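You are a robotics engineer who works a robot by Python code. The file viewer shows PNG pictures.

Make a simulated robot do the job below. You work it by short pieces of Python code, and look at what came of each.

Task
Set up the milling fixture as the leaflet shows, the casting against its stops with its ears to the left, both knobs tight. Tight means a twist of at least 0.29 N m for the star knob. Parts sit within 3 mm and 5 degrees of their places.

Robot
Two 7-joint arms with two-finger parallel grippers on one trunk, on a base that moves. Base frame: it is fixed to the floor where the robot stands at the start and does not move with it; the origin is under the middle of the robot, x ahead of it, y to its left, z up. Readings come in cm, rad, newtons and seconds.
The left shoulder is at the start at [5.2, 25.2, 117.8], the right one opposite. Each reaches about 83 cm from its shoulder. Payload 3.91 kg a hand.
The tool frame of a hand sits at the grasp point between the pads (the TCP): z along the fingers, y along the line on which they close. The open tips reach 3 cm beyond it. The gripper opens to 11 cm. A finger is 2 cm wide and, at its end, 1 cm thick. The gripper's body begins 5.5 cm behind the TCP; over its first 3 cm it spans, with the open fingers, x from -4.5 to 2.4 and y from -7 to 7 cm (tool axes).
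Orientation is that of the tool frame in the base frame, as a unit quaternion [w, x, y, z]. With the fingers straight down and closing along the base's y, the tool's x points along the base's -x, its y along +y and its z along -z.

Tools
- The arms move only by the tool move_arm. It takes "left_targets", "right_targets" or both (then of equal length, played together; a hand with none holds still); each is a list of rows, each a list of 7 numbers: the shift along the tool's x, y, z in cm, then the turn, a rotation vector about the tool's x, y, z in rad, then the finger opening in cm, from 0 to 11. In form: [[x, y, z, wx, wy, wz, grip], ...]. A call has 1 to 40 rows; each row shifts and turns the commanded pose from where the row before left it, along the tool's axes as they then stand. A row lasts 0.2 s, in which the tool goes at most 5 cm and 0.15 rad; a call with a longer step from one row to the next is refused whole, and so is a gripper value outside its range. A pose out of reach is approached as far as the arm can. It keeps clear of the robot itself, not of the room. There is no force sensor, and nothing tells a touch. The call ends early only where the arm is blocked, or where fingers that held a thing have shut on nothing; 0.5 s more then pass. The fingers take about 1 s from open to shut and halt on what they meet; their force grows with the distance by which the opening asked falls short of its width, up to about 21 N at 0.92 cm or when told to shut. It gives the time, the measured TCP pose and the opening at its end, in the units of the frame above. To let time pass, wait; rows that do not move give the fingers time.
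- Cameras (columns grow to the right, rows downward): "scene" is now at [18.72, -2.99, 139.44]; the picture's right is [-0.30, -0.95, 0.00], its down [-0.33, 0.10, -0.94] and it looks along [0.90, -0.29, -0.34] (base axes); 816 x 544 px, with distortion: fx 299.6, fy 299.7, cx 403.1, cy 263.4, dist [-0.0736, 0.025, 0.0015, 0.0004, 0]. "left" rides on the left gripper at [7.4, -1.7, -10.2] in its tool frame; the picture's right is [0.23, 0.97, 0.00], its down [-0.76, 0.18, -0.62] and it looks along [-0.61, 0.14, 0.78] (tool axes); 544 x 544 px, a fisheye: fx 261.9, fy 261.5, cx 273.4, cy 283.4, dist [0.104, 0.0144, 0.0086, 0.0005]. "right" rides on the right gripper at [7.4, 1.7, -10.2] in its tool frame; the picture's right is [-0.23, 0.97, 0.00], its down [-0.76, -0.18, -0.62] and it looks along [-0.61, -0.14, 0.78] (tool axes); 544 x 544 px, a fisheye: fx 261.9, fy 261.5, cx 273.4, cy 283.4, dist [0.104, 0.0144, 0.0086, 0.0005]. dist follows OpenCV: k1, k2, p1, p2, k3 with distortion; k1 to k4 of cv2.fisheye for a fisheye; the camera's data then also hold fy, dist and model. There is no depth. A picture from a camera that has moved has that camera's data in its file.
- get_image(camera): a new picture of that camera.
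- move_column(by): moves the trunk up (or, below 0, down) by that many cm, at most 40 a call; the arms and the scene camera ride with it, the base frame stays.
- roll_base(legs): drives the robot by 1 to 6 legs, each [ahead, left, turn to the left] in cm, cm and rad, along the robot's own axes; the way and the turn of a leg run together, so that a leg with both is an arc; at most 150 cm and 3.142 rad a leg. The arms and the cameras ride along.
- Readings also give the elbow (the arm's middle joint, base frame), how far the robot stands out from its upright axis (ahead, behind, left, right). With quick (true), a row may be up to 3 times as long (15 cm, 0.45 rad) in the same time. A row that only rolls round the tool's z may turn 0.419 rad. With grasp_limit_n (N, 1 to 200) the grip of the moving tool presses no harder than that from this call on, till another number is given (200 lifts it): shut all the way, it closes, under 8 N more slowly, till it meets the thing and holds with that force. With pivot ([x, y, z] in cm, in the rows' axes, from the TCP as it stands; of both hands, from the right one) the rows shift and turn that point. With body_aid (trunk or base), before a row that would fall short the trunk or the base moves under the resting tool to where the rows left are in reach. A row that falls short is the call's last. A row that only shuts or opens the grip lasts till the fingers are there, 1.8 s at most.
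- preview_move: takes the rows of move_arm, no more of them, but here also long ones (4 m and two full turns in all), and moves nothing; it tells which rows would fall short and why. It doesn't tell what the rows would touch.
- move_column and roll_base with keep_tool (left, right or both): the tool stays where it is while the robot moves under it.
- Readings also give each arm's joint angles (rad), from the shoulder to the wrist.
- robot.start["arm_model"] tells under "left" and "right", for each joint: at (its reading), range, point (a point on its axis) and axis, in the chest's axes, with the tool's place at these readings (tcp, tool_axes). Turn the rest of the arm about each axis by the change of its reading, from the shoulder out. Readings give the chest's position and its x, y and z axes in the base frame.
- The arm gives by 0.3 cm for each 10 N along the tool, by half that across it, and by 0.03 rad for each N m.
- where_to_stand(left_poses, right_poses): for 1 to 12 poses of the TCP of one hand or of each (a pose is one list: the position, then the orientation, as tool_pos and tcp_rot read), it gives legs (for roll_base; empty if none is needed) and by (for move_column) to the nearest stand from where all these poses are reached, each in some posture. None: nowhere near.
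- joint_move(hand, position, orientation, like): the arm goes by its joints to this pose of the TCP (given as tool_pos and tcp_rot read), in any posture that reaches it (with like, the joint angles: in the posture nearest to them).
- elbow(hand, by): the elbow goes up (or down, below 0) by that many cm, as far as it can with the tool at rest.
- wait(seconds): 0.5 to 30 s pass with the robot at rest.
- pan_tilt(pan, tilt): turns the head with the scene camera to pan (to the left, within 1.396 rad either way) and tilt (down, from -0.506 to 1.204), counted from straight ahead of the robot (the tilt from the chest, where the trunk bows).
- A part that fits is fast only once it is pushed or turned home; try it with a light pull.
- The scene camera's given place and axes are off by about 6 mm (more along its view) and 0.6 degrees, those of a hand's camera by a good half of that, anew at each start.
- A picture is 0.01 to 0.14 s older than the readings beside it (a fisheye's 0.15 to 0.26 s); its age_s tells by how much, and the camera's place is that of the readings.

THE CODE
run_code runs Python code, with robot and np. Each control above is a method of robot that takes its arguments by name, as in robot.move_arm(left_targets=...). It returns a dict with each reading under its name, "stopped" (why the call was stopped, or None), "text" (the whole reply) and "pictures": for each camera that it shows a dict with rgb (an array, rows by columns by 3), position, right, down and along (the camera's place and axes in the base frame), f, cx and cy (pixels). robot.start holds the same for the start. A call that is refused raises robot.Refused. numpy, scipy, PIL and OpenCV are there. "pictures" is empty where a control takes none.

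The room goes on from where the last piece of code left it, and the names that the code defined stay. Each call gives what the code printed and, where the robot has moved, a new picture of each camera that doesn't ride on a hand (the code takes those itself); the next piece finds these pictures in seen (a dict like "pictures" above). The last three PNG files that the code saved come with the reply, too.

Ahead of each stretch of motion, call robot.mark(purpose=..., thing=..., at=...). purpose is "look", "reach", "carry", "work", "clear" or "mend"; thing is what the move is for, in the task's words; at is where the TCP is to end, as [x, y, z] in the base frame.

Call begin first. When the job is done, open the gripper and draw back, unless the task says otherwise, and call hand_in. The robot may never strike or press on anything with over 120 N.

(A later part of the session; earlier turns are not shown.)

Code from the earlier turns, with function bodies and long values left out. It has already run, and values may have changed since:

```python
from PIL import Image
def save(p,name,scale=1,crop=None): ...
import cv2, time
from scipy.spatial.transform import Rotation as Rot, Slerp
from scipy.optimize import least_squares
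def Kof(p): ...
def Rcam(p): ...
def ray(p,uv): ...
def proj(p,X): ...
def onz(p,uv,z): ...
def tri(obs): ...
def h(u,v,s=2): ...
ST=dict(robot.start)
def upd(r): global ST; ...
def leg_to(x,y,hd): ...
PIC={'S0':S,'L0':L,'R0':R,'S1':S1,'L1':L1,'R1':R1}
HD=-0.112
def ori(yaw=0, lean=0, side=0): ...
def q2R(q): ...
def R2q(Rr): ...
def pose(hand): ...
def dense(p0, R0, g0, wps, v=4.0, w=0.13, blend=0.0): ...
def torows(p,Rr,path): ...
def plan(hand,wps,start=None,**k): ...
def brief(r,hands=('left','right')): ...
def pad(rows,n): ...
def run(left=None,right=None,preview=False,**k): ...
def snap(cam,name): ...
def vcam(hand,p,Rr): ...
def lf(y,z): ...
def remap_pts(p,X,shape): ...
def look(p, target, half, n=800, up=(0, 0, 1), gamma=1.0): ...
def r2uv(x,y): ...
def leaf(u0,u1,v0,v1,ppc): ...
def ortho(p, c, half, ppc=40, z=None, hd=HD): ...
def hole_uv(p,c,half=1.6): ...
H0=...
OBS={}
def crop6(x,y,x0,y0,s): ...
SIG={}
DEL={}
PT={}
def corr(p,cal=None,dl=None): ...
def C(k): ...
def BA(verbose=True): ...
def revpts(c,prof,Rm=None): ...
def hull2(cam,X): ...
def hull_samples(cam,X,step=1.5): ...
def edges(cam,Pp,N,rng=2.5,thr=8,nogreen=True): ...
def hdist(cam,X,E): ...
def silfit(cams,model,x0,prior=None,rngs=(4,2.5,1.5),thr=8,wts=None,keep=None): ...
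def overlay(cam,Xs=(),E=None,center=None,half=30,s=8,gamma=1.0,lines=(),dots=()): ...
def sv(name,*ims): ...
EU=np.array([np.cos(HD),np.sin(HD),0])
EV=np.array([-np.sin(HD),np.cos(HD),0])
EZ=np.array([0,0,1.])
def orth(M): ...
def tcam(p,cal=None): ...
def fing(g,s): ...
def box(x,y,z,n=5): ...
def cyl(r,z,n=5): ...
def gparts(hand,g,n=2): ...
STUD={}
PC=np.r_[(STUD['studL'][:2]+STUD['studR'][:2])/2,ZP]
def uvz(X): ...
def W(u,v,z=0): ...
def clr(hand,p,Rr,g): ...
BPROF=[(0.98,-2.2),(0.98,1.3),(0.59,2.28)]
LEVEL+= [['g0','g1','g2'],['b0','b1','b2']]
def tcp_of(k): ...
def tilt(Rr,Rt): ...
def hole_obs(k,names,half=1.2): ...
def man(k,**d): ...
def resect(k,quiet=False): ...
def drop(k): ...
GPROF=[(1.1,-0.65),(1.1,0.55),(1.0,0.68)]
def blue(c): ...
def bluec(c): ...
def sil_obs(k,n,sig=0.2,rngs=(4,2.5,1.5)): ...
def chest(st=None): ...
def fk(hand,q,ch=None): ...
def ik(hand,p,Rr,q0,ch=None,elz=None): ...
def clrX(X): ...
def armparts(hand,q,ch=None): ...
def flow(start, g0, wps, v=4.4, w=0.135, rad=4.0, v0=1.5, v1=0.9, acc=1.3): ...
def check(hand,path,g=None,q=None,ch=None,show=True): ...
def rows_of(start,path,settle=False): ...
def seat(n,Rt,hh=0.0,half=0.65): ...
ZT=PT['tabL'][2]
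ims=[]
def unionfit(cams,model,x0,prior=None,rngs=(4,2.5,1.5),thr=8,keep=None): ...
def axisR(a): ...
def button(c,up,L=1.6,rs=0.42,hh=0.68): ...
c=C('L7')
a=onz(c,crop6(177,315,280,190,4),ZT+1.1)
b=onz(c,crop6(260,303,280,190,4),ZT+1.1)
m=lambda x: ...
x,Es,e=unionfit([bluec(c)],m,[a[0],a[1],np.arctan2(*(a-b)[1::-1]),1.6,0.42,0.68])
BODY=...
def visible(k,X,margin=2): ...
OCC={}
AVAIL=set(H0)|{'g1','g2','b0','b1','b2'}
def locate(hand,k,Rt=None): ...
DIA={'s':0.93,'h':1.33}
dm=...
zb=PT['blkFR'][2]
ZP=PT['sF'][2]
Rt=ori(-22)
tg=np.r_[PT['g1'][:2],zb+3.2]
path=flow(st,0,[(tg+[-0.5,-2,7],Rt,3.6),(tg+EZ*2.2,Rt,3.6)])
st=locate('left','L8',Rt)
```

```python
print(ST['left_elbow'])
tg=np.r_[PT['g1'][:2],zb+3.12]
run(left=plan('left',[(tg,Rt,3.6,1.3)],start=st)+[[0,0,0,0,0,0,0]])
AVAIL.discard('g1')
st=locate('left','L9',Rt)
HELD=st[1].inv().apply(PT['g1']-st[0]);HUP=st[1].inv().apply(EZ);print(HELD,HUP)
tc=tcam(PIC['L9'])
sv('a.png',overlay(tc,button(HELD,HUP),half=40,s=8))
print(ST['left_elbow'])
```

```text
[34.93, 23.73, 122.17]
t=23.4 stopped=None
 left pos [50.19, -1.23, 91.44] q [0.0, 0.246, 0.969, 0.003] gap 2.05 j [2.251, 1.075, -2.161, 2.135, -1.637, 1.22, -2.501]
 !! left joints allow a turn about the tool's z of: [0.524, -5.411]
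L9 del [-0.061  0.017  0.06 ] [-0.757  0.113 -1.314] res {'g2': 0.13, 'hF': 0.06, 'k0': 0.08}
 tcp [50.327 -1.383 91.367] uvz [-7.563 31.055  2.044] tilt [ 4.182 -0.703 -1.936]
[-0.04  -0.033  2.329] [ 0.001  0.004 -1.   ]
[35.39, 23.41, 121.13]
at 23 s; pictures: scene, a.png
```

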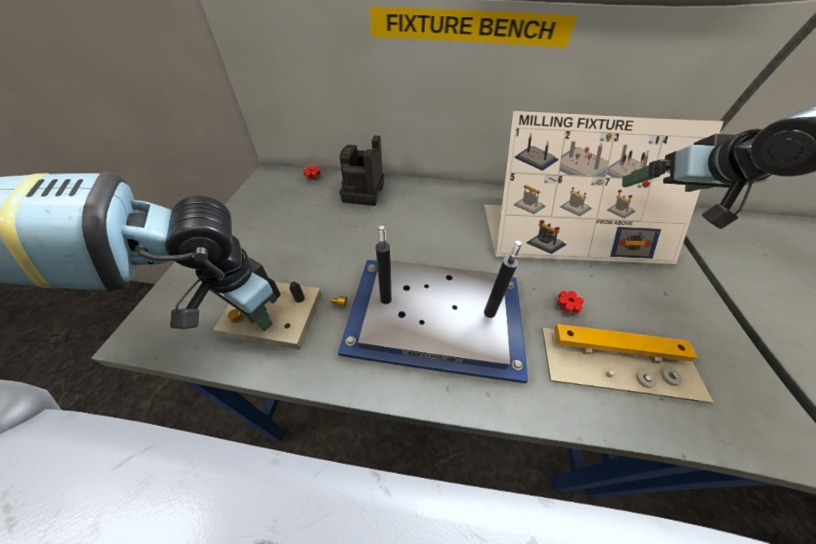

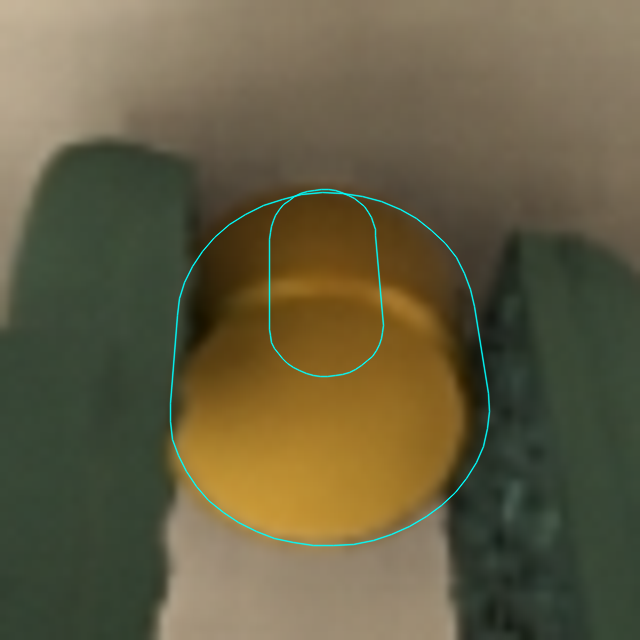

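```python
robot.mark(purpose='carry',thing='rest button',at=seat('sB',Rt).tolist())
p0=st[0]
path=dense(st[0],st[1],0,[(p0+EZ*2.0,st[1],0,1.0)])
path+=flow((p0+EZ*2,st[1]),0,[(p0+EZ*5,Rt),(W(-10,14,9.5),Rt),(W(-8.5,0,9.5),Rt),(W(1,-0.3,9),Rt),(seat('sB',Rt,4.1),Rt)],v=3.5)
check('left',path,2.1)
run(left=rows_of(st,path,True));print(ST['left_elbow'])
OCC['left']=button(HELD,HUP)
st=locate('left','L10',Rt);print(seat('sB',Rt,4.1))
save(PIC['L10'],'l.png',2)
sv('a.png',overlay(tcam(PIC['L10']),button(HELD,HUP),half=40,s=8))
```

```text
n 18 hand [15.9 15.9 15.9 14.5 12.1  9.7  7.5  6.1  5.   3.7  3.6  3.7  4.1  3.5  2.1  2.2  2.9  3.3] 
 arm [19.1 19.3 19.6 19.  17.  14.5 12.4 11.  10.1  9.6  9.6 10.4  8.9  7.6  6.6  5.5  4.9  4.7] 
 ikerr 0.00 q [ 2.138  0.171 -1.9    1.402 -1.343  1.31  -2.357] elbow [ 47.663  -3.367 122.667]
t=27.5 stopped=None
 left pos [59.13, -30.9, 96.42] q [0.0, 0.242, 0.97, 0.0] gap 2.05 j [2.128, 0.178, -1.892, 1.408, -1.353, 1.316, -2.347]
 !! left joints allow a turn about the tool's z of: [0.524, -5.585]
[47.63, -2.89, 122.66]
L10 del [-0.012 -0.066 -0.045] [-0.148 -0.751 -0.031] res {'hL': 0.07, 'sB': 0.18, 'sR': 0.21, 'hF': 0.21}
 tcp [ 59.086 -31.019  96.386] uvz [4.453 2.584 7.064] tilt [-0.458  0.07   6.874]
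[ 58.998 -31.142  96.4  ]
at 28 s; pictures: scene, l.png, a.png
```

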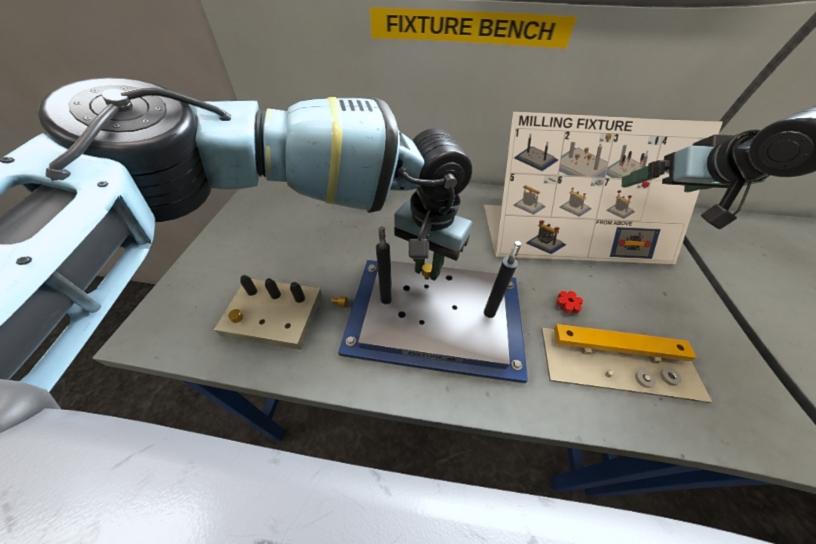

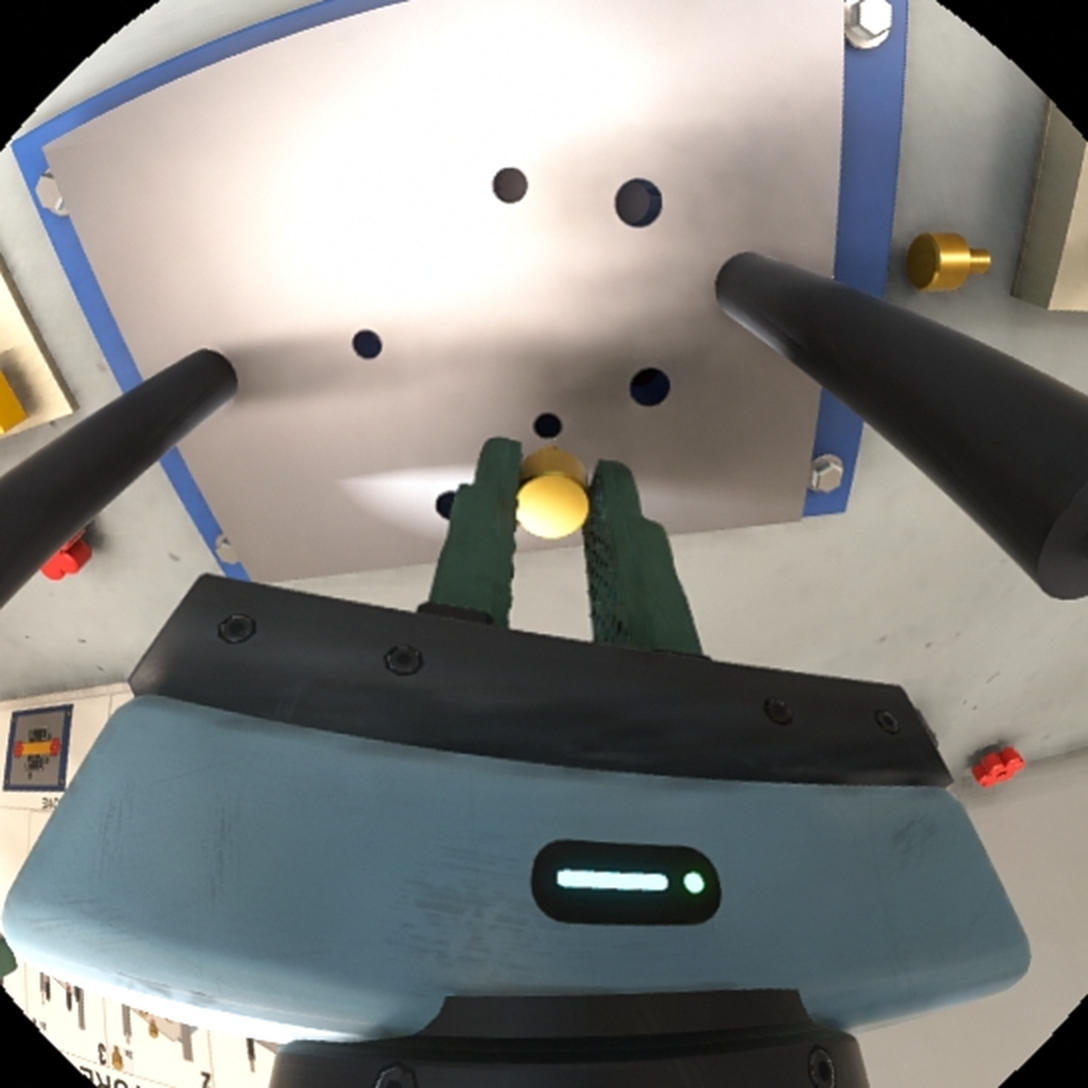

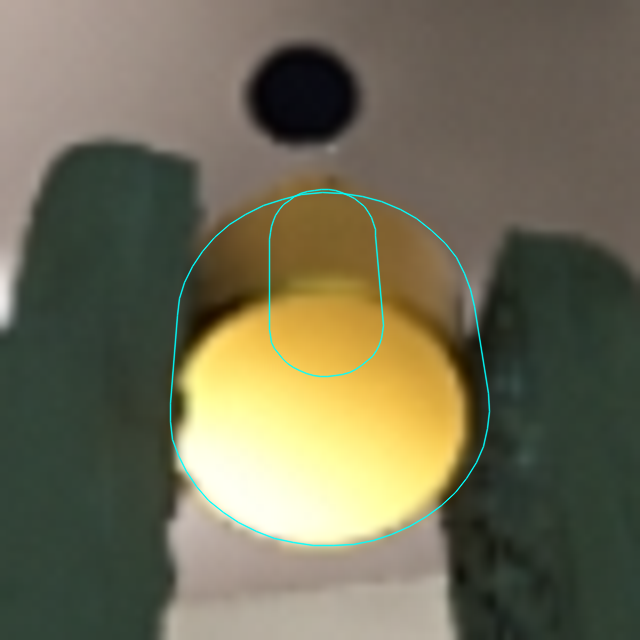

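```python
GPROF=[(1.1,-0.7),(1.1,0.6),(1.0,0.7)]
def button(c,up,L=1.65,rs=0.42):
    M=axisR(up);return [revpts(c,GPROF,M),revpts(c,[(rs,-0.7),(rs,-0.7-L+0.15),(rs-0.12,-0.7-L)],M)]
def hole_fit(k,n):
    c=C(k);m=lambda x:revpts([x[0],x[1],PT[n][2]],[(x[2],0)])
    x0=onz(c,OBS[(k,n)],PT[n][2]) if (k,n) in OBS else PT[n]
    x,Es,e=silfit([c],m,[x0[0],x0[1],DIA[n[0]]/2],rngs=(2,1.2))
    return proj(c,[x[0],x[1],PT[n][2]]),2*x[2],e
for n in ['sF','hF','sR','sB','hL']:
    uv,dm,e=hole_fit('L10',n);print(n,uv,OBS.get(('L10',n)),round(dm,3),round(e,2));OBS[('L10',n)]=uv;SIG[('L10',n)]=0.12
for (k,n) in list(OBS):
    if n in('g0','g1','g2'): sil_obs(k,n,0.25,rngs=(2,1.5))
snap('scene','S10');hole_obs('S10',['sF','hF','sR','hL','sB','hB'])
BA(False);zb=PT['blkFR'][2];ZP=PT['sF'][2];PC[2]=ZP
for n in H0: print(n,uvz(PT[n]))
s9=tcp_of('L9');HELD=s9[1].inv().apply(PT['g1']-s9[0]);print('held at pick',HELD)
def fit_top(k,H,up):
    tc=tcam(PIC[k]);M=axisR(up)
    m=lambda x:revpts(H+M@[x[0],x[1],0],[(x[2],0.7)],M)
    x,Es,e=silfit([tc],m,[0,0,1.0],rngs=(2.5,1.5));return H+M@[x[0],x[1],0],x,overlay(tc,[m(x)]+button(H+M@[x[0],x[1],0],up),Es[0],half=35,s=8)
H2,x,im=fit_top('L10',HELD,HUP);print(H2,x)
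st=tcp_of('L10');cw=st[0]+st[1].apply(H2);print('button-hole',cw-PT['sB'])
sv('a.png',im,overlay(C('S10'),button(cw,st[1].apply(HUP)),half=20,s=14,dots=[PT['sB']]))
check('left',[(st[0]-EZ*4.1,Rt,2.1)])
```

```text
sF [254.587  92.238] None 1.027 0.05
hF [318.827 101.124] [318.893 101.154] 1.427 0.06
sR [183.075 171.794] [183.057 171.962] 1.01 0.05
sB [273.341 212.59 ] [273.448 212.537] 0.988 0.07
hL [324.476 193.301] [324.496 193.184] 1.404 0.08
sF 0.896 True; hF 1.293 True; sR 0.887 True; hL 1.281 True; sB 0.858 True; hB 1.194 False; 
scene [ 0.159 -0.015 -0.606] [ 3.952  6.151 -1.075] sd [0.149 0.144 0.134] [2.072 1.643 1.686]
left [-0.345  0.115 -0.248] [-4.591  8.032 -1.352] sd [0.143 0.134 0.14 ] [1.875 1.431 1.485]
right [ 0.302 -0.106  0.343] [ 5.914 -2.522 -4.028] sd [0.152 0.156 0.129] [2.599 2.128 1.854]
cost 290.6558402585285 dof 390
hB [ 7.201 -1.795  0.001]
sR [ 0.369 -3.176 -0.003]
sF [-3.617  2.424  0.   ]
hF [-2.621  6.137  0.004]
sB [4.367 2.413 0.002]
hL [ 3.373  6.136 -0.001]
held at pick [ 0.    -0.049  2.3  ]
[ 0.001 -0.118  2.3  ] [0.043 0.054 1.004]
button-hole [0.045 0.07  4.781]
n 1 hand [3.] 
 arm [1.7] 
 ikerr 0.00 q [ 2.062  0.16  -1.929  1.385 -1.401  1.256 -2.35 ] elbow [ 48.046  -3.63  120.317]
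at 28 s; pictures: a.png
```

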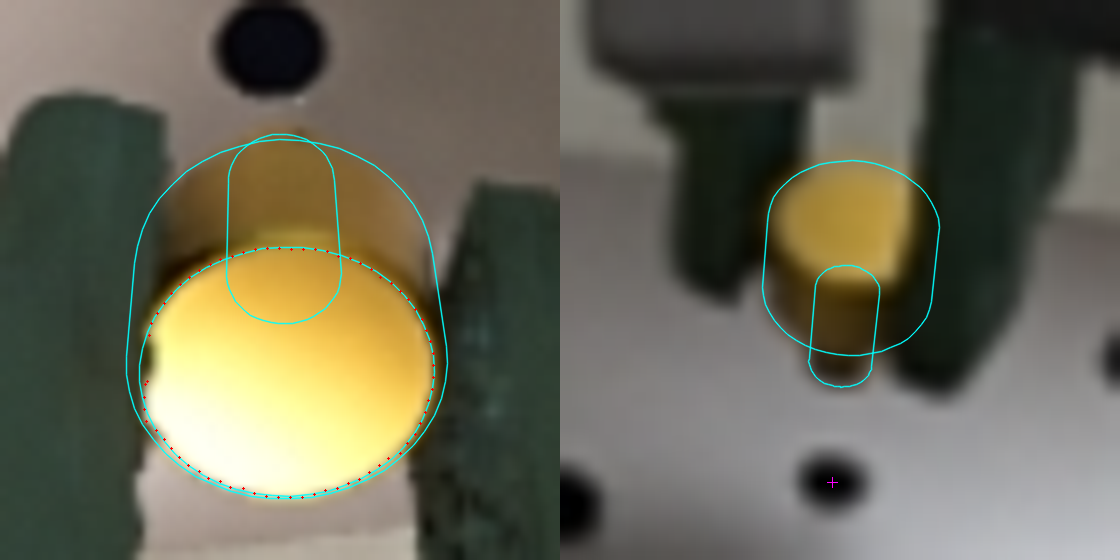

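```python
HELD=H2+[0,0.015,0];OCC['left']=button(HELD,HUP)
def seat(n,Rt,hh=0.0,half=0.7): return PT[n]+EZ*(half+hh)-Rt.apply(HELD)
DIA.update(s=0.99,h=1.4,k=1.15)
def locate(hand,k,Rt=None,shot=True):
    if shot: snap(hand,k)
    drop(k)
    for it in range(2):
        for n in sorted(AVAIL):
            if n[0] in 'gb':
                if visible(k,revpts(PT[n],GPROF if n[0]=='g' else BPROF)[::3],1): sil_obs(k,n,0.25 if n[0]=='g' else 0.15)
            elif visible(k,revpts(PT[n],[(DIA[n[0]]/2,0)])[::4],1.5):
                uv,dm,im=hole_uv(C(k),PT[n],1.2 if it==0 else 0.95)
                if uv is not None and abs(dm-DIA[n[0]])<0.2: OBS[(k,n)]=uv
                if it==1 or (k,n) in OBS:
                    try: uv,dm,e=hole_fit(k,n)
                    except Exception: dm,e=0,9
                    if abs(dm-DIA[n[0]])<0.1 and e<0.2: OBS[(k,n)]=uv;SIG[(k,n)]=0.12
                    else: OBS.pop((k,n),None)
        if any(kk==k for kk,_ in OBS): resect(k,quiet=it==0)
    st=tcp_of(k);print(' tcp',st[0],'uvz',uvz(st[0]),'tilt',tilt(st[1],Rt) if Rt is not None else '');return st
Rt=ori(-21.7)
path=dense(st[0],st[1],0,[(seat('sB',Rt,2.2),Rt,0,1.0),(seat('sB',Rt,1.2),Rt,0,0.35)])
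run(left=rows_of(st,path,True))
st=locate('left','L11',Rt);print('button-hole',st[0]+st[1].apply(HELD)-PT['sB']-EZ*0.7)
H2,x,im=fit_top('L11',HELD,HUP);print(H2,x)
snap('scene','S11');DEL['S11']=DEL['S10']
sv('a.png',im,overlay(C('S11'),button(st[0]+st[1].apply(H2),EZ),half=20,s=14,dots=[PT['sB']]))
```

```text
t=29.0 stopped=None
 left pos [58.8, -30.94, 93.61] q [0.001, 0.242, 0.97, 0.0] gap 2.05 j [2.084, 0.169, -1.915, 1.405, -1.393, 1.276, -2.334]
 !! left joints allow a turn about the tool's z of: [0.524, -5.585]
L11 del [ 0.008 -0.059 -0.024] [-0.121  0.286  1.835] res {'hF': 0.05, 'hL': 0.07, 'sF': 0.1, 'sR': 0.03}
 tcp [ 58.988 -31.076  93.567] uvz [4.362 2.516 4.261] tilt [-1.348 -1.072  2.186]
button-hole [-0.04   0.01   1.259]
[ 0.008 -0.117  2.3  ] [0.014 0.007 0.998]
at 29 s; pictures: scene, a.png
```

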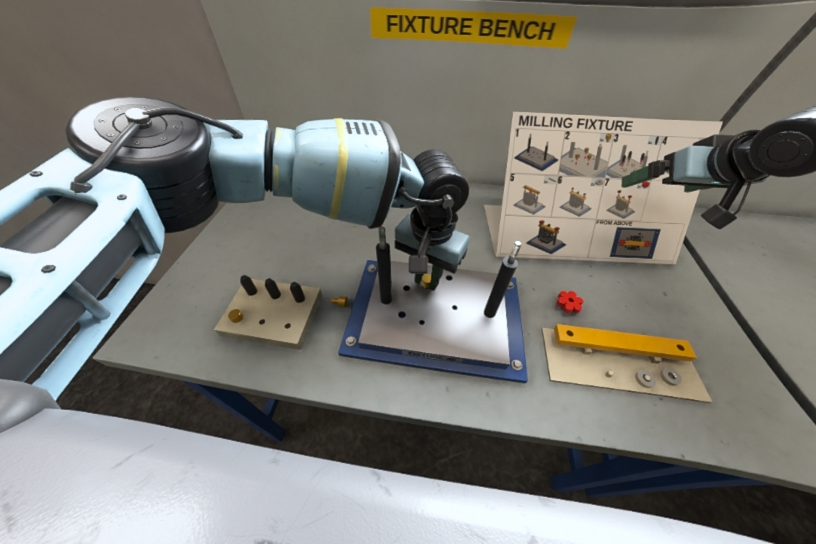

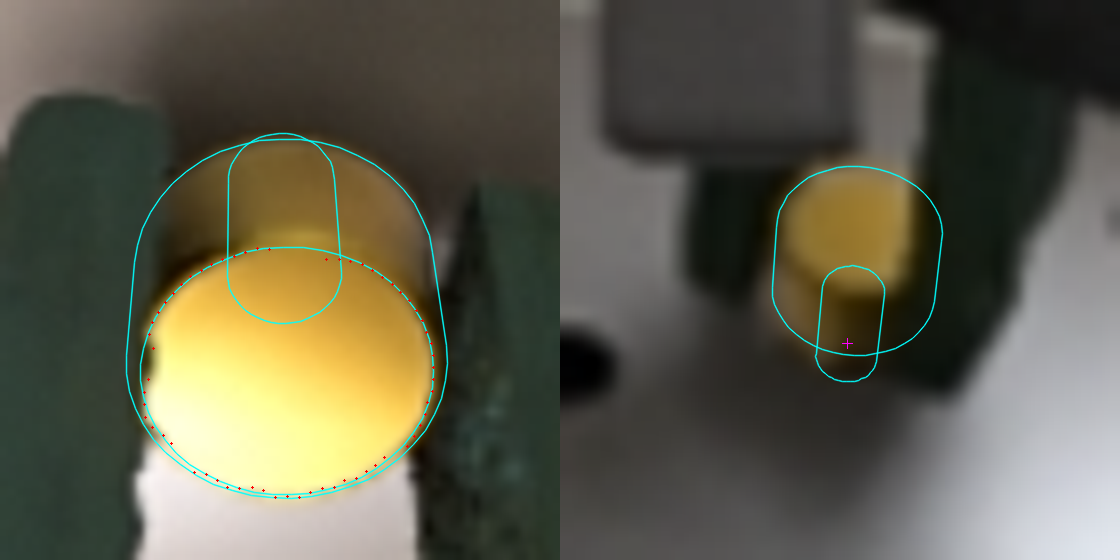

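```python
robot.mark(purpose='work',thing='rest button',at=seat('sB',Rt).tolist())
path=dense(st[0],st[1],0,[(seat('sB',Rt,-0.2),Rt,0,0.5)])
run(left=rows_of(st,path,True))
st=locate('left','L12',Rt);print('button-hole',st[0]+st[1].apply(HELD)-PT['sB']-EZ*0.7)
H2,x,im=fit_top('L12',HELD,HUP);print(H2,x)
snap('scene','S12');DEL['S12']=DEL['S10']
sv('a.png',im,overlay(C('S12'),button(PT['sB']+EZ*.7,EZ)[:1],half=20,s=14,dots=[PT['sB']]))
```

```text
t=30.1 stopped=None
 left pos [59.01, -31.05, 92.35] q [0.0, 0.245, 0.969, 0.0] gap 2.05 j [2.068, 0.159, -1.937, 1.388, -1.393, 1.251, -2.351]
 !! left joints allow a turn about the tool's z of: [0.524, -5.585]
L12 del [ 0.091 -0.049 -0.099] [-0.022 -0.539  1.19 ] res {'hF': 0.01, 'hL': 0.03, 'sF': 0.04, 'sR': 0.02}
 tcp [ 59.012 -31.074  92.37 ] uvz [4.386 2.521 3.065] tilt [ 0.044  0.114 -6.196]
button-hole [-0.02   0.015  0.063]
[-0.016 -0.117  2.3  ] [-0.005  0.022  1.016]
at 30 s; pictures: scene, a.png
```

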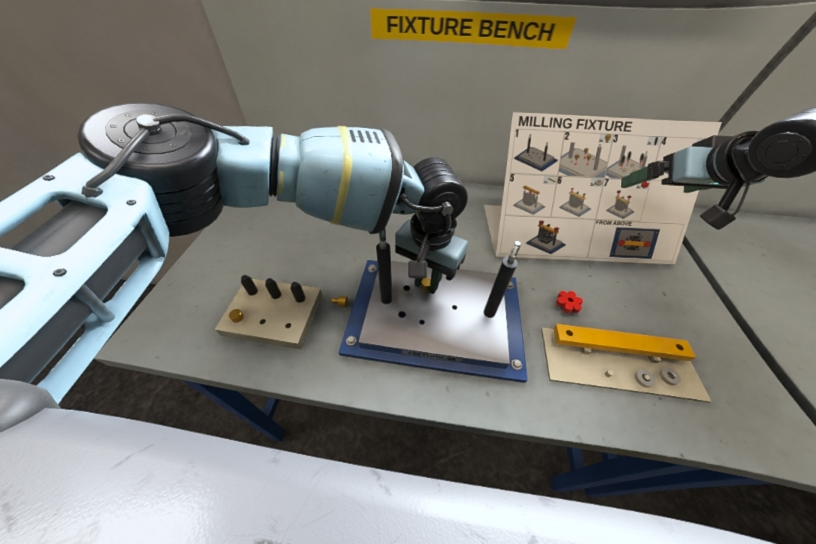

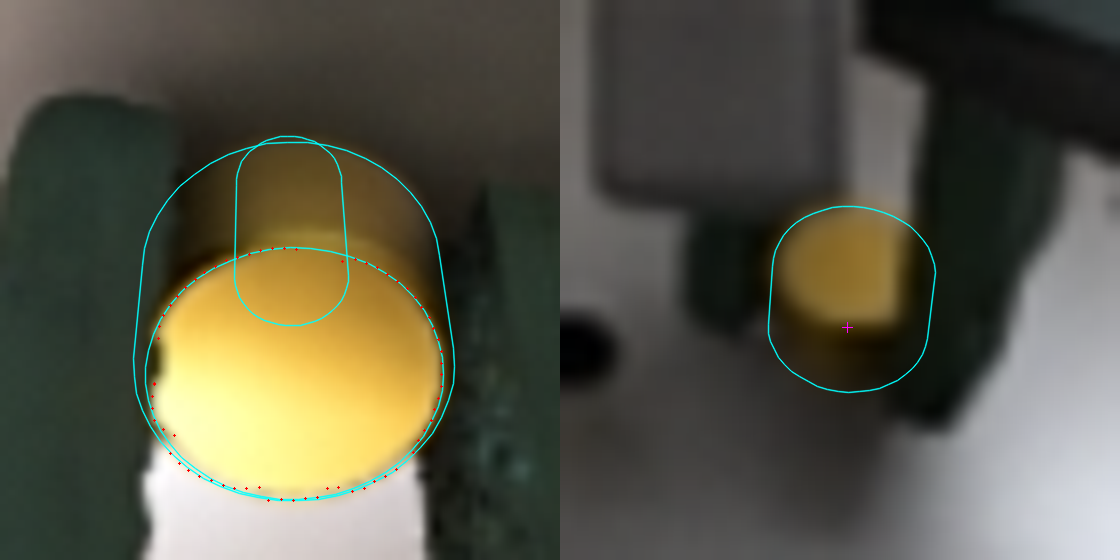

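```python
AVAIL.discard('sB');OCC['left']=[]
PT['k1']=np.r_[PT['g1'][:2],zb];LEVEL[1].append('k1')
cmd=path[-1][:2]
robot.mark(purpose='clear',thing='rest button',at=W(-8.5,0,9).tolist())
Rp=ori(-15,17)
tg=np.r_[PT['g2'][:2],zb+0.92]-Rp.apply([0,0,2.55])
path=[(cmd[0],cmd[1],3.4)]+flow(cmd,3.4,[(cmd[0]+EZ*4,Rt),(W(1,-0.3,8.5),Rt),(W(-8.5,0,9),Rt),(W(-10.5,14,9),ori(-20,6)),(tg+EZ*5.5,Rp,3.6),(tg+EZ*2.2,Rp,3.6)],v=4)
check('left',path)
rows=rows_of(cmd,path,True)
run(left=rows[:7]) if False else None
robot.mark(purpose='clear',thing='rest button',at=cmd[0].tolist())
run(left=rows[:1])
robot.mark(purpose='reach',thing='rest button',at=tg.tolist())
run(left=rows[1:]);print(ST['left_elbow'])
st=locate('left','L13',Rp);print(tg)
save(PIC['L13'],'l.png',2)
```

```text
n 18 hand [ 3.   3.2  3.   2.   2.8  4.   3.9  4.   4.6  6.3  7.7  9.9 12.8 15.4 18.5 21.2 21.7 21.7] 
 arm [ 1.6  2.7  4.4  5.6  6.7  8.1  9.9  9.9 10.4 11.7 13.5 15.9 18.8 22.2 25.4 27.5 27.6 27.5] 
 ikerr 0.00 q [ 2.343  1.408 -2.2    2.288 -1.878  1.105 -2.47 ] elbow [ 25.916  28.982 119.307]
t=30.9 stopped=None
 left pos [59.1, -30.69, 92.44] q [0.0, 0.246, 0.969, 0.002] gap 3.19 j [2.068, 0.166, -1.939, 1.389, -1.395, 1.251, -2.354]
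 !! left joints allow a turn about the tool's z of: [0.524, -5.585]
t=34.7 stopped=None
 left pos [50.4, 3.96, 93.74] q [0.142, 0.187, 0.972, -0.026] gap 3.69 j [2.325, 1.414, -2.175, 2.279, -1.869, 1.112, -2.491]
 !! left joints allow a turn about the tool's z of: [0.524, -5.411]
[25.78, 28.84, 119.19]
L13 del [ 0.077 -0.061 -0.067] [ 0.978 -0.255 -0.722] res {'g2': 0.19, 'k0': 0.04}
 tcp [50.449  3.826 93.746] uvz [-8.024 36.246  4.44 ] tilt [ 4.181  4.513 -4.335]
[50.159  3.796 91.674]
at 35 s; pictures: scene, l.png
```

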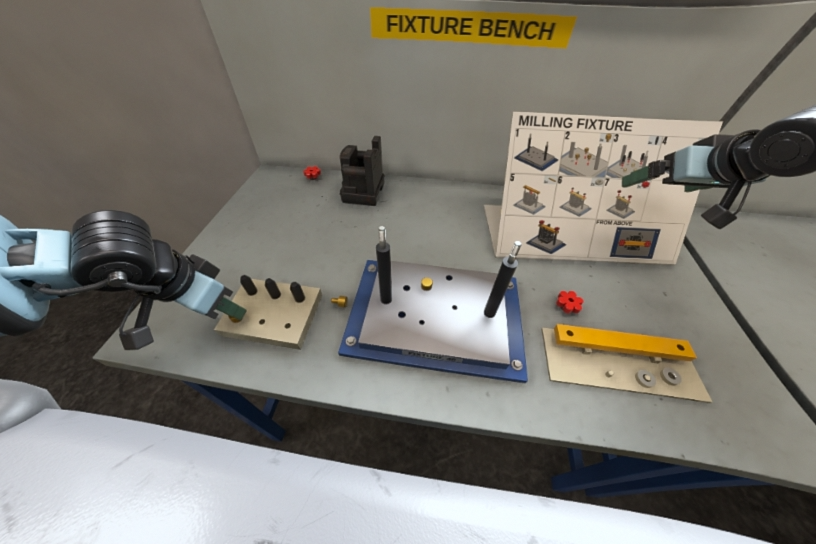

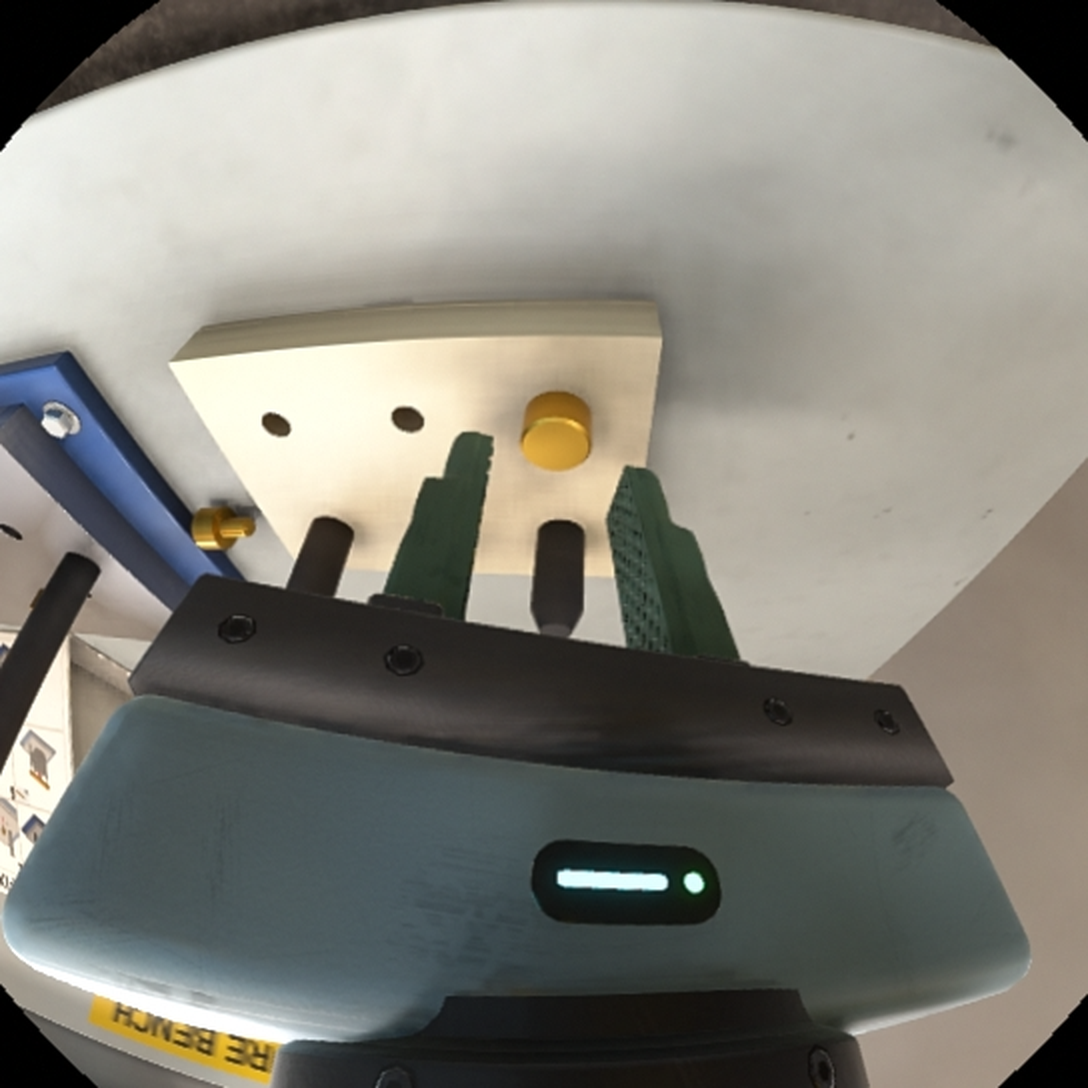

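```python
AVAIL.add('k1')
st=locate('left','L13',Rp,shot=False)
man('L13',blkFR=(169,363),blkFL=(662,338))
for n in ['b0','b2']:
    pass
BA(False);zb=PT['blkFR'][2];ZP=PT['sF'][2];PC[2]=ZP
st=tcp_of('L13');print(st[0],PT['k1'],PT['g1'])
YC=-0.11
tg=np.r_[PT['g2'][:2],zb+0.9]-Rp.apply([0,YC,2.55])
run(left=plan('left',[(tg,Rp,3.6,1.2)],start=st)+[[0,0,0,0,0,0,0]])
AVAIL.discard('g2')
st=locate('left','L14',Rp);print(tg)
HELD=st[1].inv().apply(PT['g2']-st[0]);HUP=st[1].inv().apply(EZ);print(HELD,HUP)
H2,x,im=fit_top('L14',HELD,HUP);print(H2,x)
sv('a.png',im,overlay(tcam(PIC['L14']),button(HELD,HUP),half=35,s=8))
```

```text
L13 del [ 0.07  -0.068 -0.073] [ 0.755 -0.084 -0.134] res {'g2': 0.29, 'k0': 0.07, 'k1': 0.11}
 tcp [50.442  3.824 93.738] uvz [-8.03  36.242  4.432] tilt [ 3.957  4.684 -3.747]
scene [ 0.15   0.008 -0.593] [ 3.927  6.256 -1.078] sd [0.146 0.137 0.125] [2.032 1.57  1.606]
left [-0.362  0.099 -0.231] [-4.636  8.192 -1.419] sd [0.138 0.121 0.126] [1.79  1.273 1.347]
right [ 0.319 -0.128  0.35 ] [ 6.015 -2.744 -3.978] sd [0.15  0.151 0.12 ] [2.573 2.09  1.793]
cost 301.646695753368 dof 414
[50.407  3.843 93.782] [50.288 -1.436 88.32 ] [50.288 -1.434 89.044]
t=36.0 stopped=None
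 left pos [50.14, 3.93, 91.75] q [0.148, 0.187, 0.971, -0.029] gap 2.11 j [2.271, 1.414, -2.194, 2.278, -1.939, 1.054, -2.464]
 !! left joints allow a turn about the tool's z of: [0.524, -5.411]
L14 del [-0.069 -0.     0.041] [-1.449  0.32   0.232] res {'k0': 0.07, 'k1': 0.07}
 tcp [50.118  3.799 91.637] uvz [-8.35  36.181  2.328] tilt [-5.18  -5.905 -6.015]
[50.189  3.895 91.656]
[0.036 0.017 2.707] [-0.299 -0.003 -0.954]
[ 0.054 -0.083  2.701] [-0.018 -0.1    0.998]
at 36 s; pictures: scene, a.png
```

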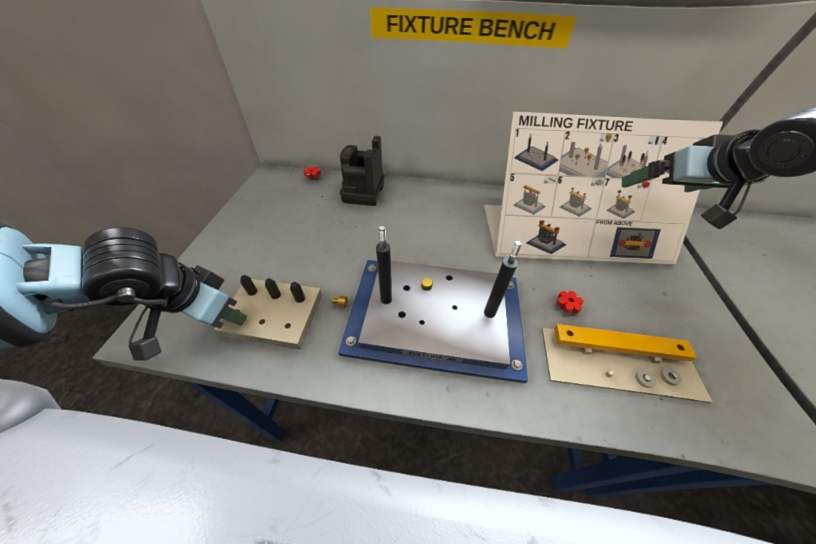

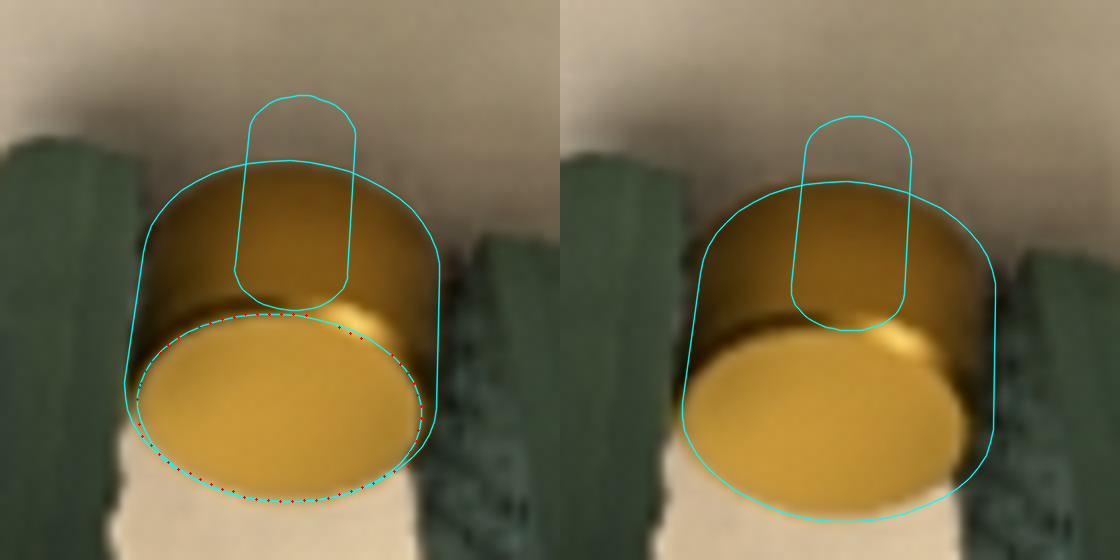

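```python
HELD=H2;OCC['left']=button(HELD,HUP)
def upright(yaw,up): return ori(yaw,np.degrees(np.arctan2(-up[0],-up[2])))
Rt=upright(-42,HUP);print(Rt.apply(HUP))
robot.mark(purpose='carry',thing='rest button',at=seat('sR',Rt).tolist())
p0=st[0]
path=dense(st[0],st[1],0,[(p0+EZ*2.0,st[1],0,1.0)])
path+=flow((p0+EZ*2,st[1]),0,[(p0+EZ*5,st[1]),(W(-10,14,9),upright(-28,HUP)),(W(-8.5,0,9),upright(-38,HUP)),(seat('sR',Rt,4.5)-EU*1.5+EV*.5,Rt),(seat('sR',Rt,2.9),Rt)],v=3.5)
check('left',path+[(seat('sR',Rt),Rt,2.1)],2.1)
run(left=rows_of(st,path,True));print(ST['left_elbow'])
st=locate('left','L15',Rt);print(seat('sR',Rt,2.9))
save(PIC['L15'],'l.png',2)
H2,x,im=fit_top('L15',HELD,HUP);print(H2,x)
snap('scene','S15');DEL['S15']=DEL['S10']
sv('a.png',im,overlay(C('S15'),button(st[0]+st[1].apply(H2),EZ),half=20,s=14,dots=[PT['sR']]))
print('button-hole',st[0]+st[1].apply(H2)-PT['sR']-EZ*0.7)
```

```text
[-0.002 -0.002  1.   ]
n 19 hand [21.8 21.8 21.8 20.2 17.6 15.2 12.8 10.5  8.8  7.5  5.8  4.9  4.2  4.7  4.6  3.3  2.3  2.   2. ] 
 arm [27.5 27.6 27.8 26.9 24.8 22.1 19.5 17.3 15.6 14.2 13.  12.1 11.8 10.6  8.6  6.7  5.2  4.5  2.6] 
 ikerr 0.00 q [ 2.069  0.204 -1.91   1.729 -1.754  1.031 -2.279] elbow [ 48.12   -2.186 120.482]
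t=40.1 stopped=None
 left pos [54.1, -35.24, 95.54] q [0.137, 0.404, 0.902, -0.062] gap 2.06 j [2.11, 0.225, -1.864, 1.742, -1.696, 1.08, -2.307]
 !! left joints allow a turn about the tool's z of: [0.698, -5.411]
[48.0, -1.53, 121.87]
L15 del [-0.009 -0.157  0.101] [-0.762 -0.916 -0.468] res {'hF': 0.04, 'hL': 0.05, 'sF': 0.03, 'sR': 0.02}
 tcp [ 54.187 -35.5    95.531] uvz [ 0.086 -2.417  6.222] tilt [4.325 2.913 3.375]
[ 53.919 -35.655  95.499]
[ 0.055 -0.135  2.701] [-0.    -0.053  1.012]
button-hole [0.222 0.133 2.928]
at 40 s; pictures: scene, l.png, a.png
```

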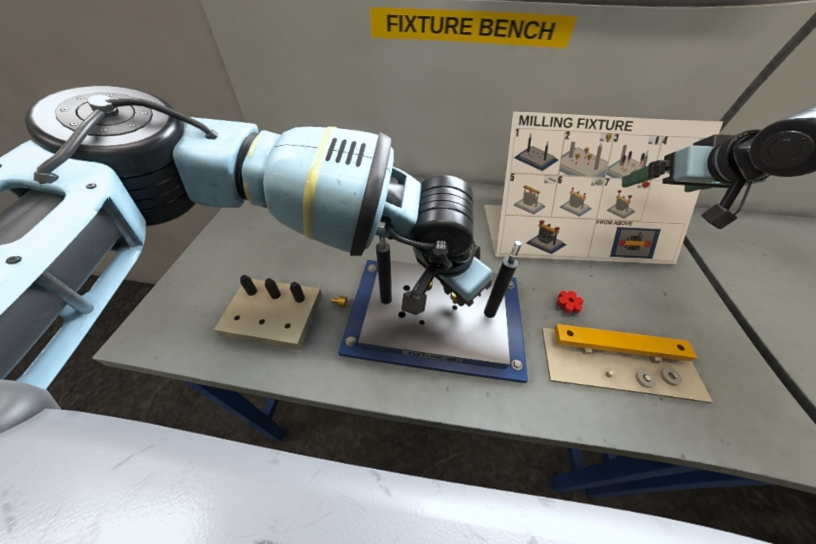

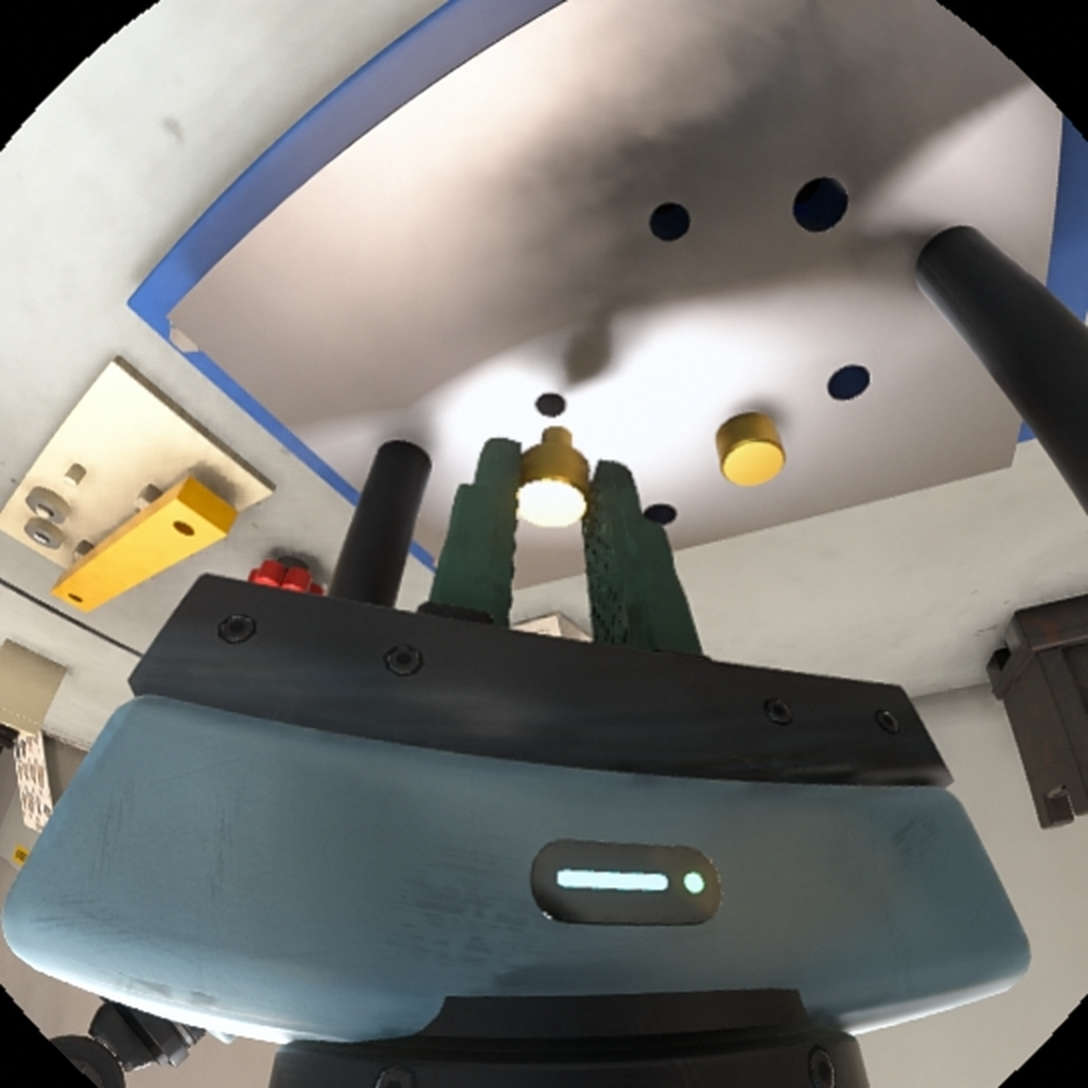

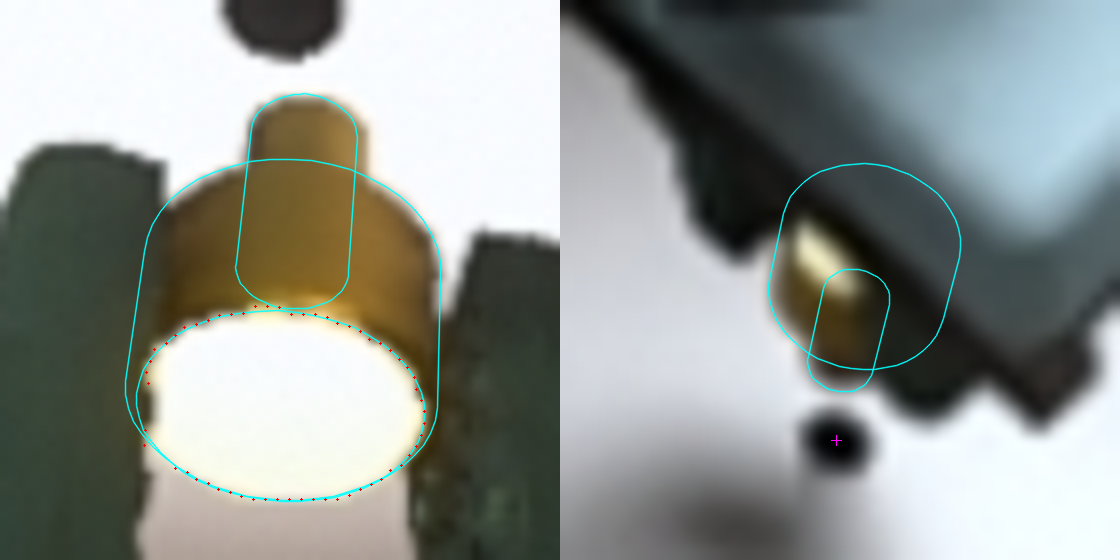

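```python
HELD=H2+[0,0.03,0];OCC['left']=button(HELD,HUP)
NP=[16]
def nk(hand): NP[0]+=1; return hand[0].upper()+str(NP[0])
def step(hand,st,wps,Rt,g=0):
    path=dense(st[0],st[1],g,wps);run(**{hand:rows_of(st,path,True)});CMD[hand]=path[-1][:2]
    global K
    K=nk(hand);return locate(hand,K,Rt)
CMD={}
def off(st,n,half=0.7): return st[0]+st[1].apply(HELD)-PT[n]-EZ*half
st=step('left',st,[(seat('sR',Rt,1.95),Rt,0,0.5)],Rt);e=off(st,'sR');print('off',e)
if np.hypot(*e[:2])<0.13:
    st=step('left',st,[(seat('sR',Rt,1.75),Rt,0,0.5),(seat('sR',Rt,1.2),Rt,0,0.3)],Rt);e=off(st,'sR');print('off',e)
H2,x,im=fit_top(K,HELD,HUP);print(H2,x)
sv('a.png',im)
```

```text
t=41.2 stopped=None
 left pos [53.81, -35.68, 94.64] q [0.137, 0.404, 0.902, -0.062] gap 2.06 j [2.093, 0.213, -1.876, 1.738, -1.719, 1.07, -2.29]
 !! left joints allow a turn about the tool's z of: [0.698, -5.934]
L17 del [-0.008 -0.012 -0.028] [-0.395 -0.792  1.011] res {'hF': 0.09, 'hL': 0.06, 'sF': 0.04}
 tcp [ 53.842 -35.82   94.529] uvz [-0.222 -2.773  5.22 ] tilt [4.032 3.498 3.058]
off [-0.102 -0.168  1.926]
[ 0.057 -0.136  2.701] [-0.001 -0.03   1.01 ]
at 41 s; pictures: scene, a.png
```

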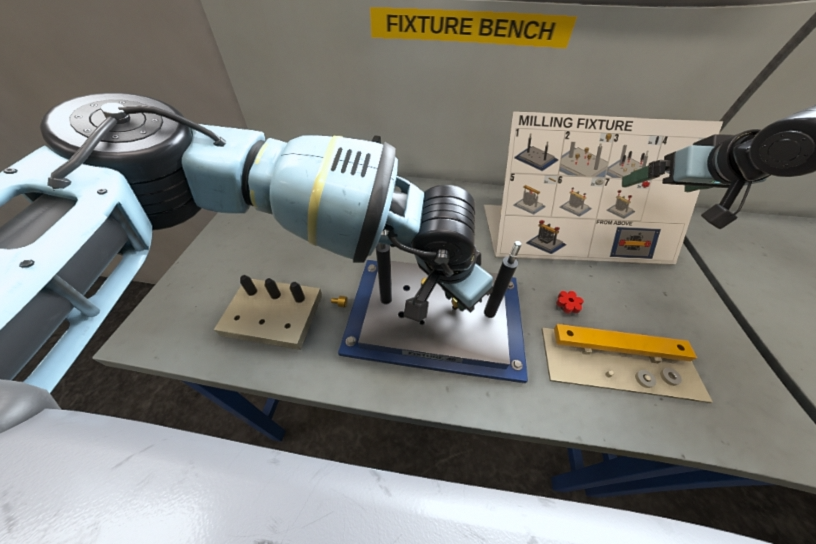

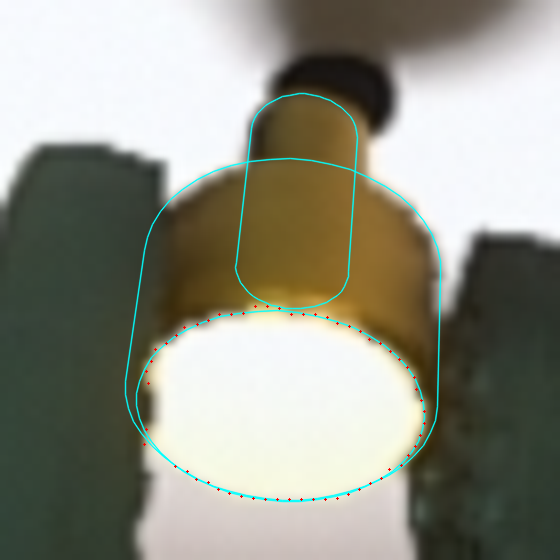

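```python
def shift(hand,st,ds,g=0,Rt=None):
    wps=[];p=st[0].copy()
    for d,v in ds: p=p+np.array(d,float);wps.append((p,st[1],g,v))
    return step(hand,st,wps,Rt,g)
e=off(st,'sR')
st=shift('left',st,[([-e[0],-e[1],1.8-e[2]],0.5)],Rt=Rt);e=off(st,'sR');print('off',e)
if np.hypot(*e[:2])<0.11:
    st=shift('left',st,[([-e[0]*.7,-e[1]*.7,-0.1],0.5),([0,0,1.3-e[2]],0.3)],Rt=Rt);e=off(st,'sR');print('off',e)
H2,x,im=fit_top(K,HELD,HUP);print(H2,x)
sv('a.png',im)
```

```text
t=42.0 stopped=None
 left pos [53.96, -35.55, 94.38] q [0.137, 0.404, 0.902, -0.062] gap 2.06 j [2.091, 0.22, -1.878, 1.74, -1.721, 1.066, -2.295]
 !! left joints allow a turn about the tool's z of: [0.698, -5.934]
L18 del [-0.08  -0.099  0.   ] [-0.753 -0.479 -0.081] res {'hF': 0.06, 'hL': 0.06, 'sF': 0.03}
 tcp [ 54.002 -35.532  94.384] uvz [-0.094 -2.469  5.075] tilt [2.862 3.583 3.591]
off [0.058 0.118 1.782]
[ 0.056 -0.136  2.701] [-0.    -0.031  1.011]
at 42 s; pictures: scene, a.png
```

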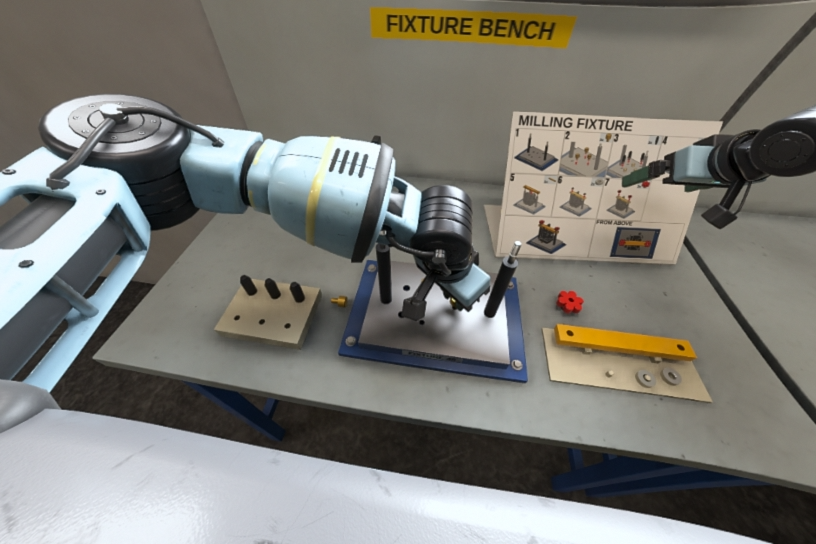

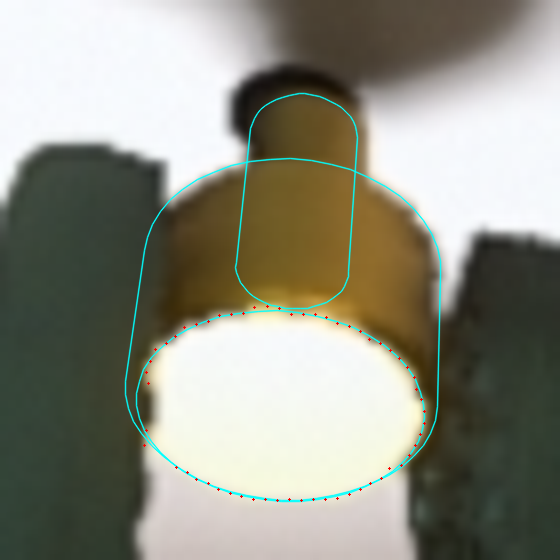

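```python
st=shift('left',st,[([-e[0]*.5,-e[1]*.5,-0.1],0.5),([0,0,1.3-e[2]],0.3)],Rt=Rt);e=off(st,'sR');print('off',e)
H2,x,im=fit_top(K,HELD,HUP);print(H2,x)
if e[2]<1.33 and np.linalg.norm(H2-HELD)<0.08:
    robot.mark(purpose='work',thing='rest button',at=seat('sR',Rt).tolist())
    st=shift('left',st,[([-e[0]*.3,-e[1]*.3,-0.35-e[2]],0.5)],Rt=Rt);e=off(st,'sR');print('off',e)
H2,x,im2=fit_top(K,HELD,HUP);print(H2,x)
sv('a.png',im,im2,overlay(C(K),button(PT['sR']+EZ*.7,EZ)[:1],half=35,s=8))
```

```text
t=43.4 stopped=None
 left pos [53.9, -35.45, 93.88] q [0.138, 0.404, 0.902, -0.063] gap 2.06 j [2.08, 0.218, -1.883, 1.74, -1.738, 1.056, -2.288]
 !! left joints allow a turn about the tool's z of: [0.698, -5.934]
L19 del [0.106 0.105 0.01 ] [ 0.905  0.223 -0.297] res {'hF': 0.06, 'hL': 0.05, 'sF': 0.02}
 tcp [ 53.927 -35.617  93.856] uvz [-0.159 -2.562  4.547] tilt [-1.456  1.732  2.771]
off [-0.012  0.022  1.258]
[ 0.055 -0.135  2.701] [ 0.001 -0.03   1.011]
t=44.6 stopped=None
 left pos [53.9, -35.39, 92.63] q [0.142, 0.403, 0.902, -0.064] gap 2.06 j [2.058, 0.216, -1.897, 1.735, -1.77, 1.037, -2.278]
 !! left joints allow a turn about the tool's z of: [0.698, -5.934]
L20 del [-0.018 -0.036  0.075] [-0.559 -0.77   0.814] res {'hF': 0.05, 'hL': 0.03, 'sF': 0.03}
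 tcp [ 53.919 -35.589  92.645] uvz [-0.171 -2.535  3.336] tilt [-8.417 -4.253  2.876]
off [-0.005  0.031  0.053]
[ 0.054 -0.124  2.702] [ 0.002 -0.019  1.002]
at 45 s; pictures: scene, a.png
```

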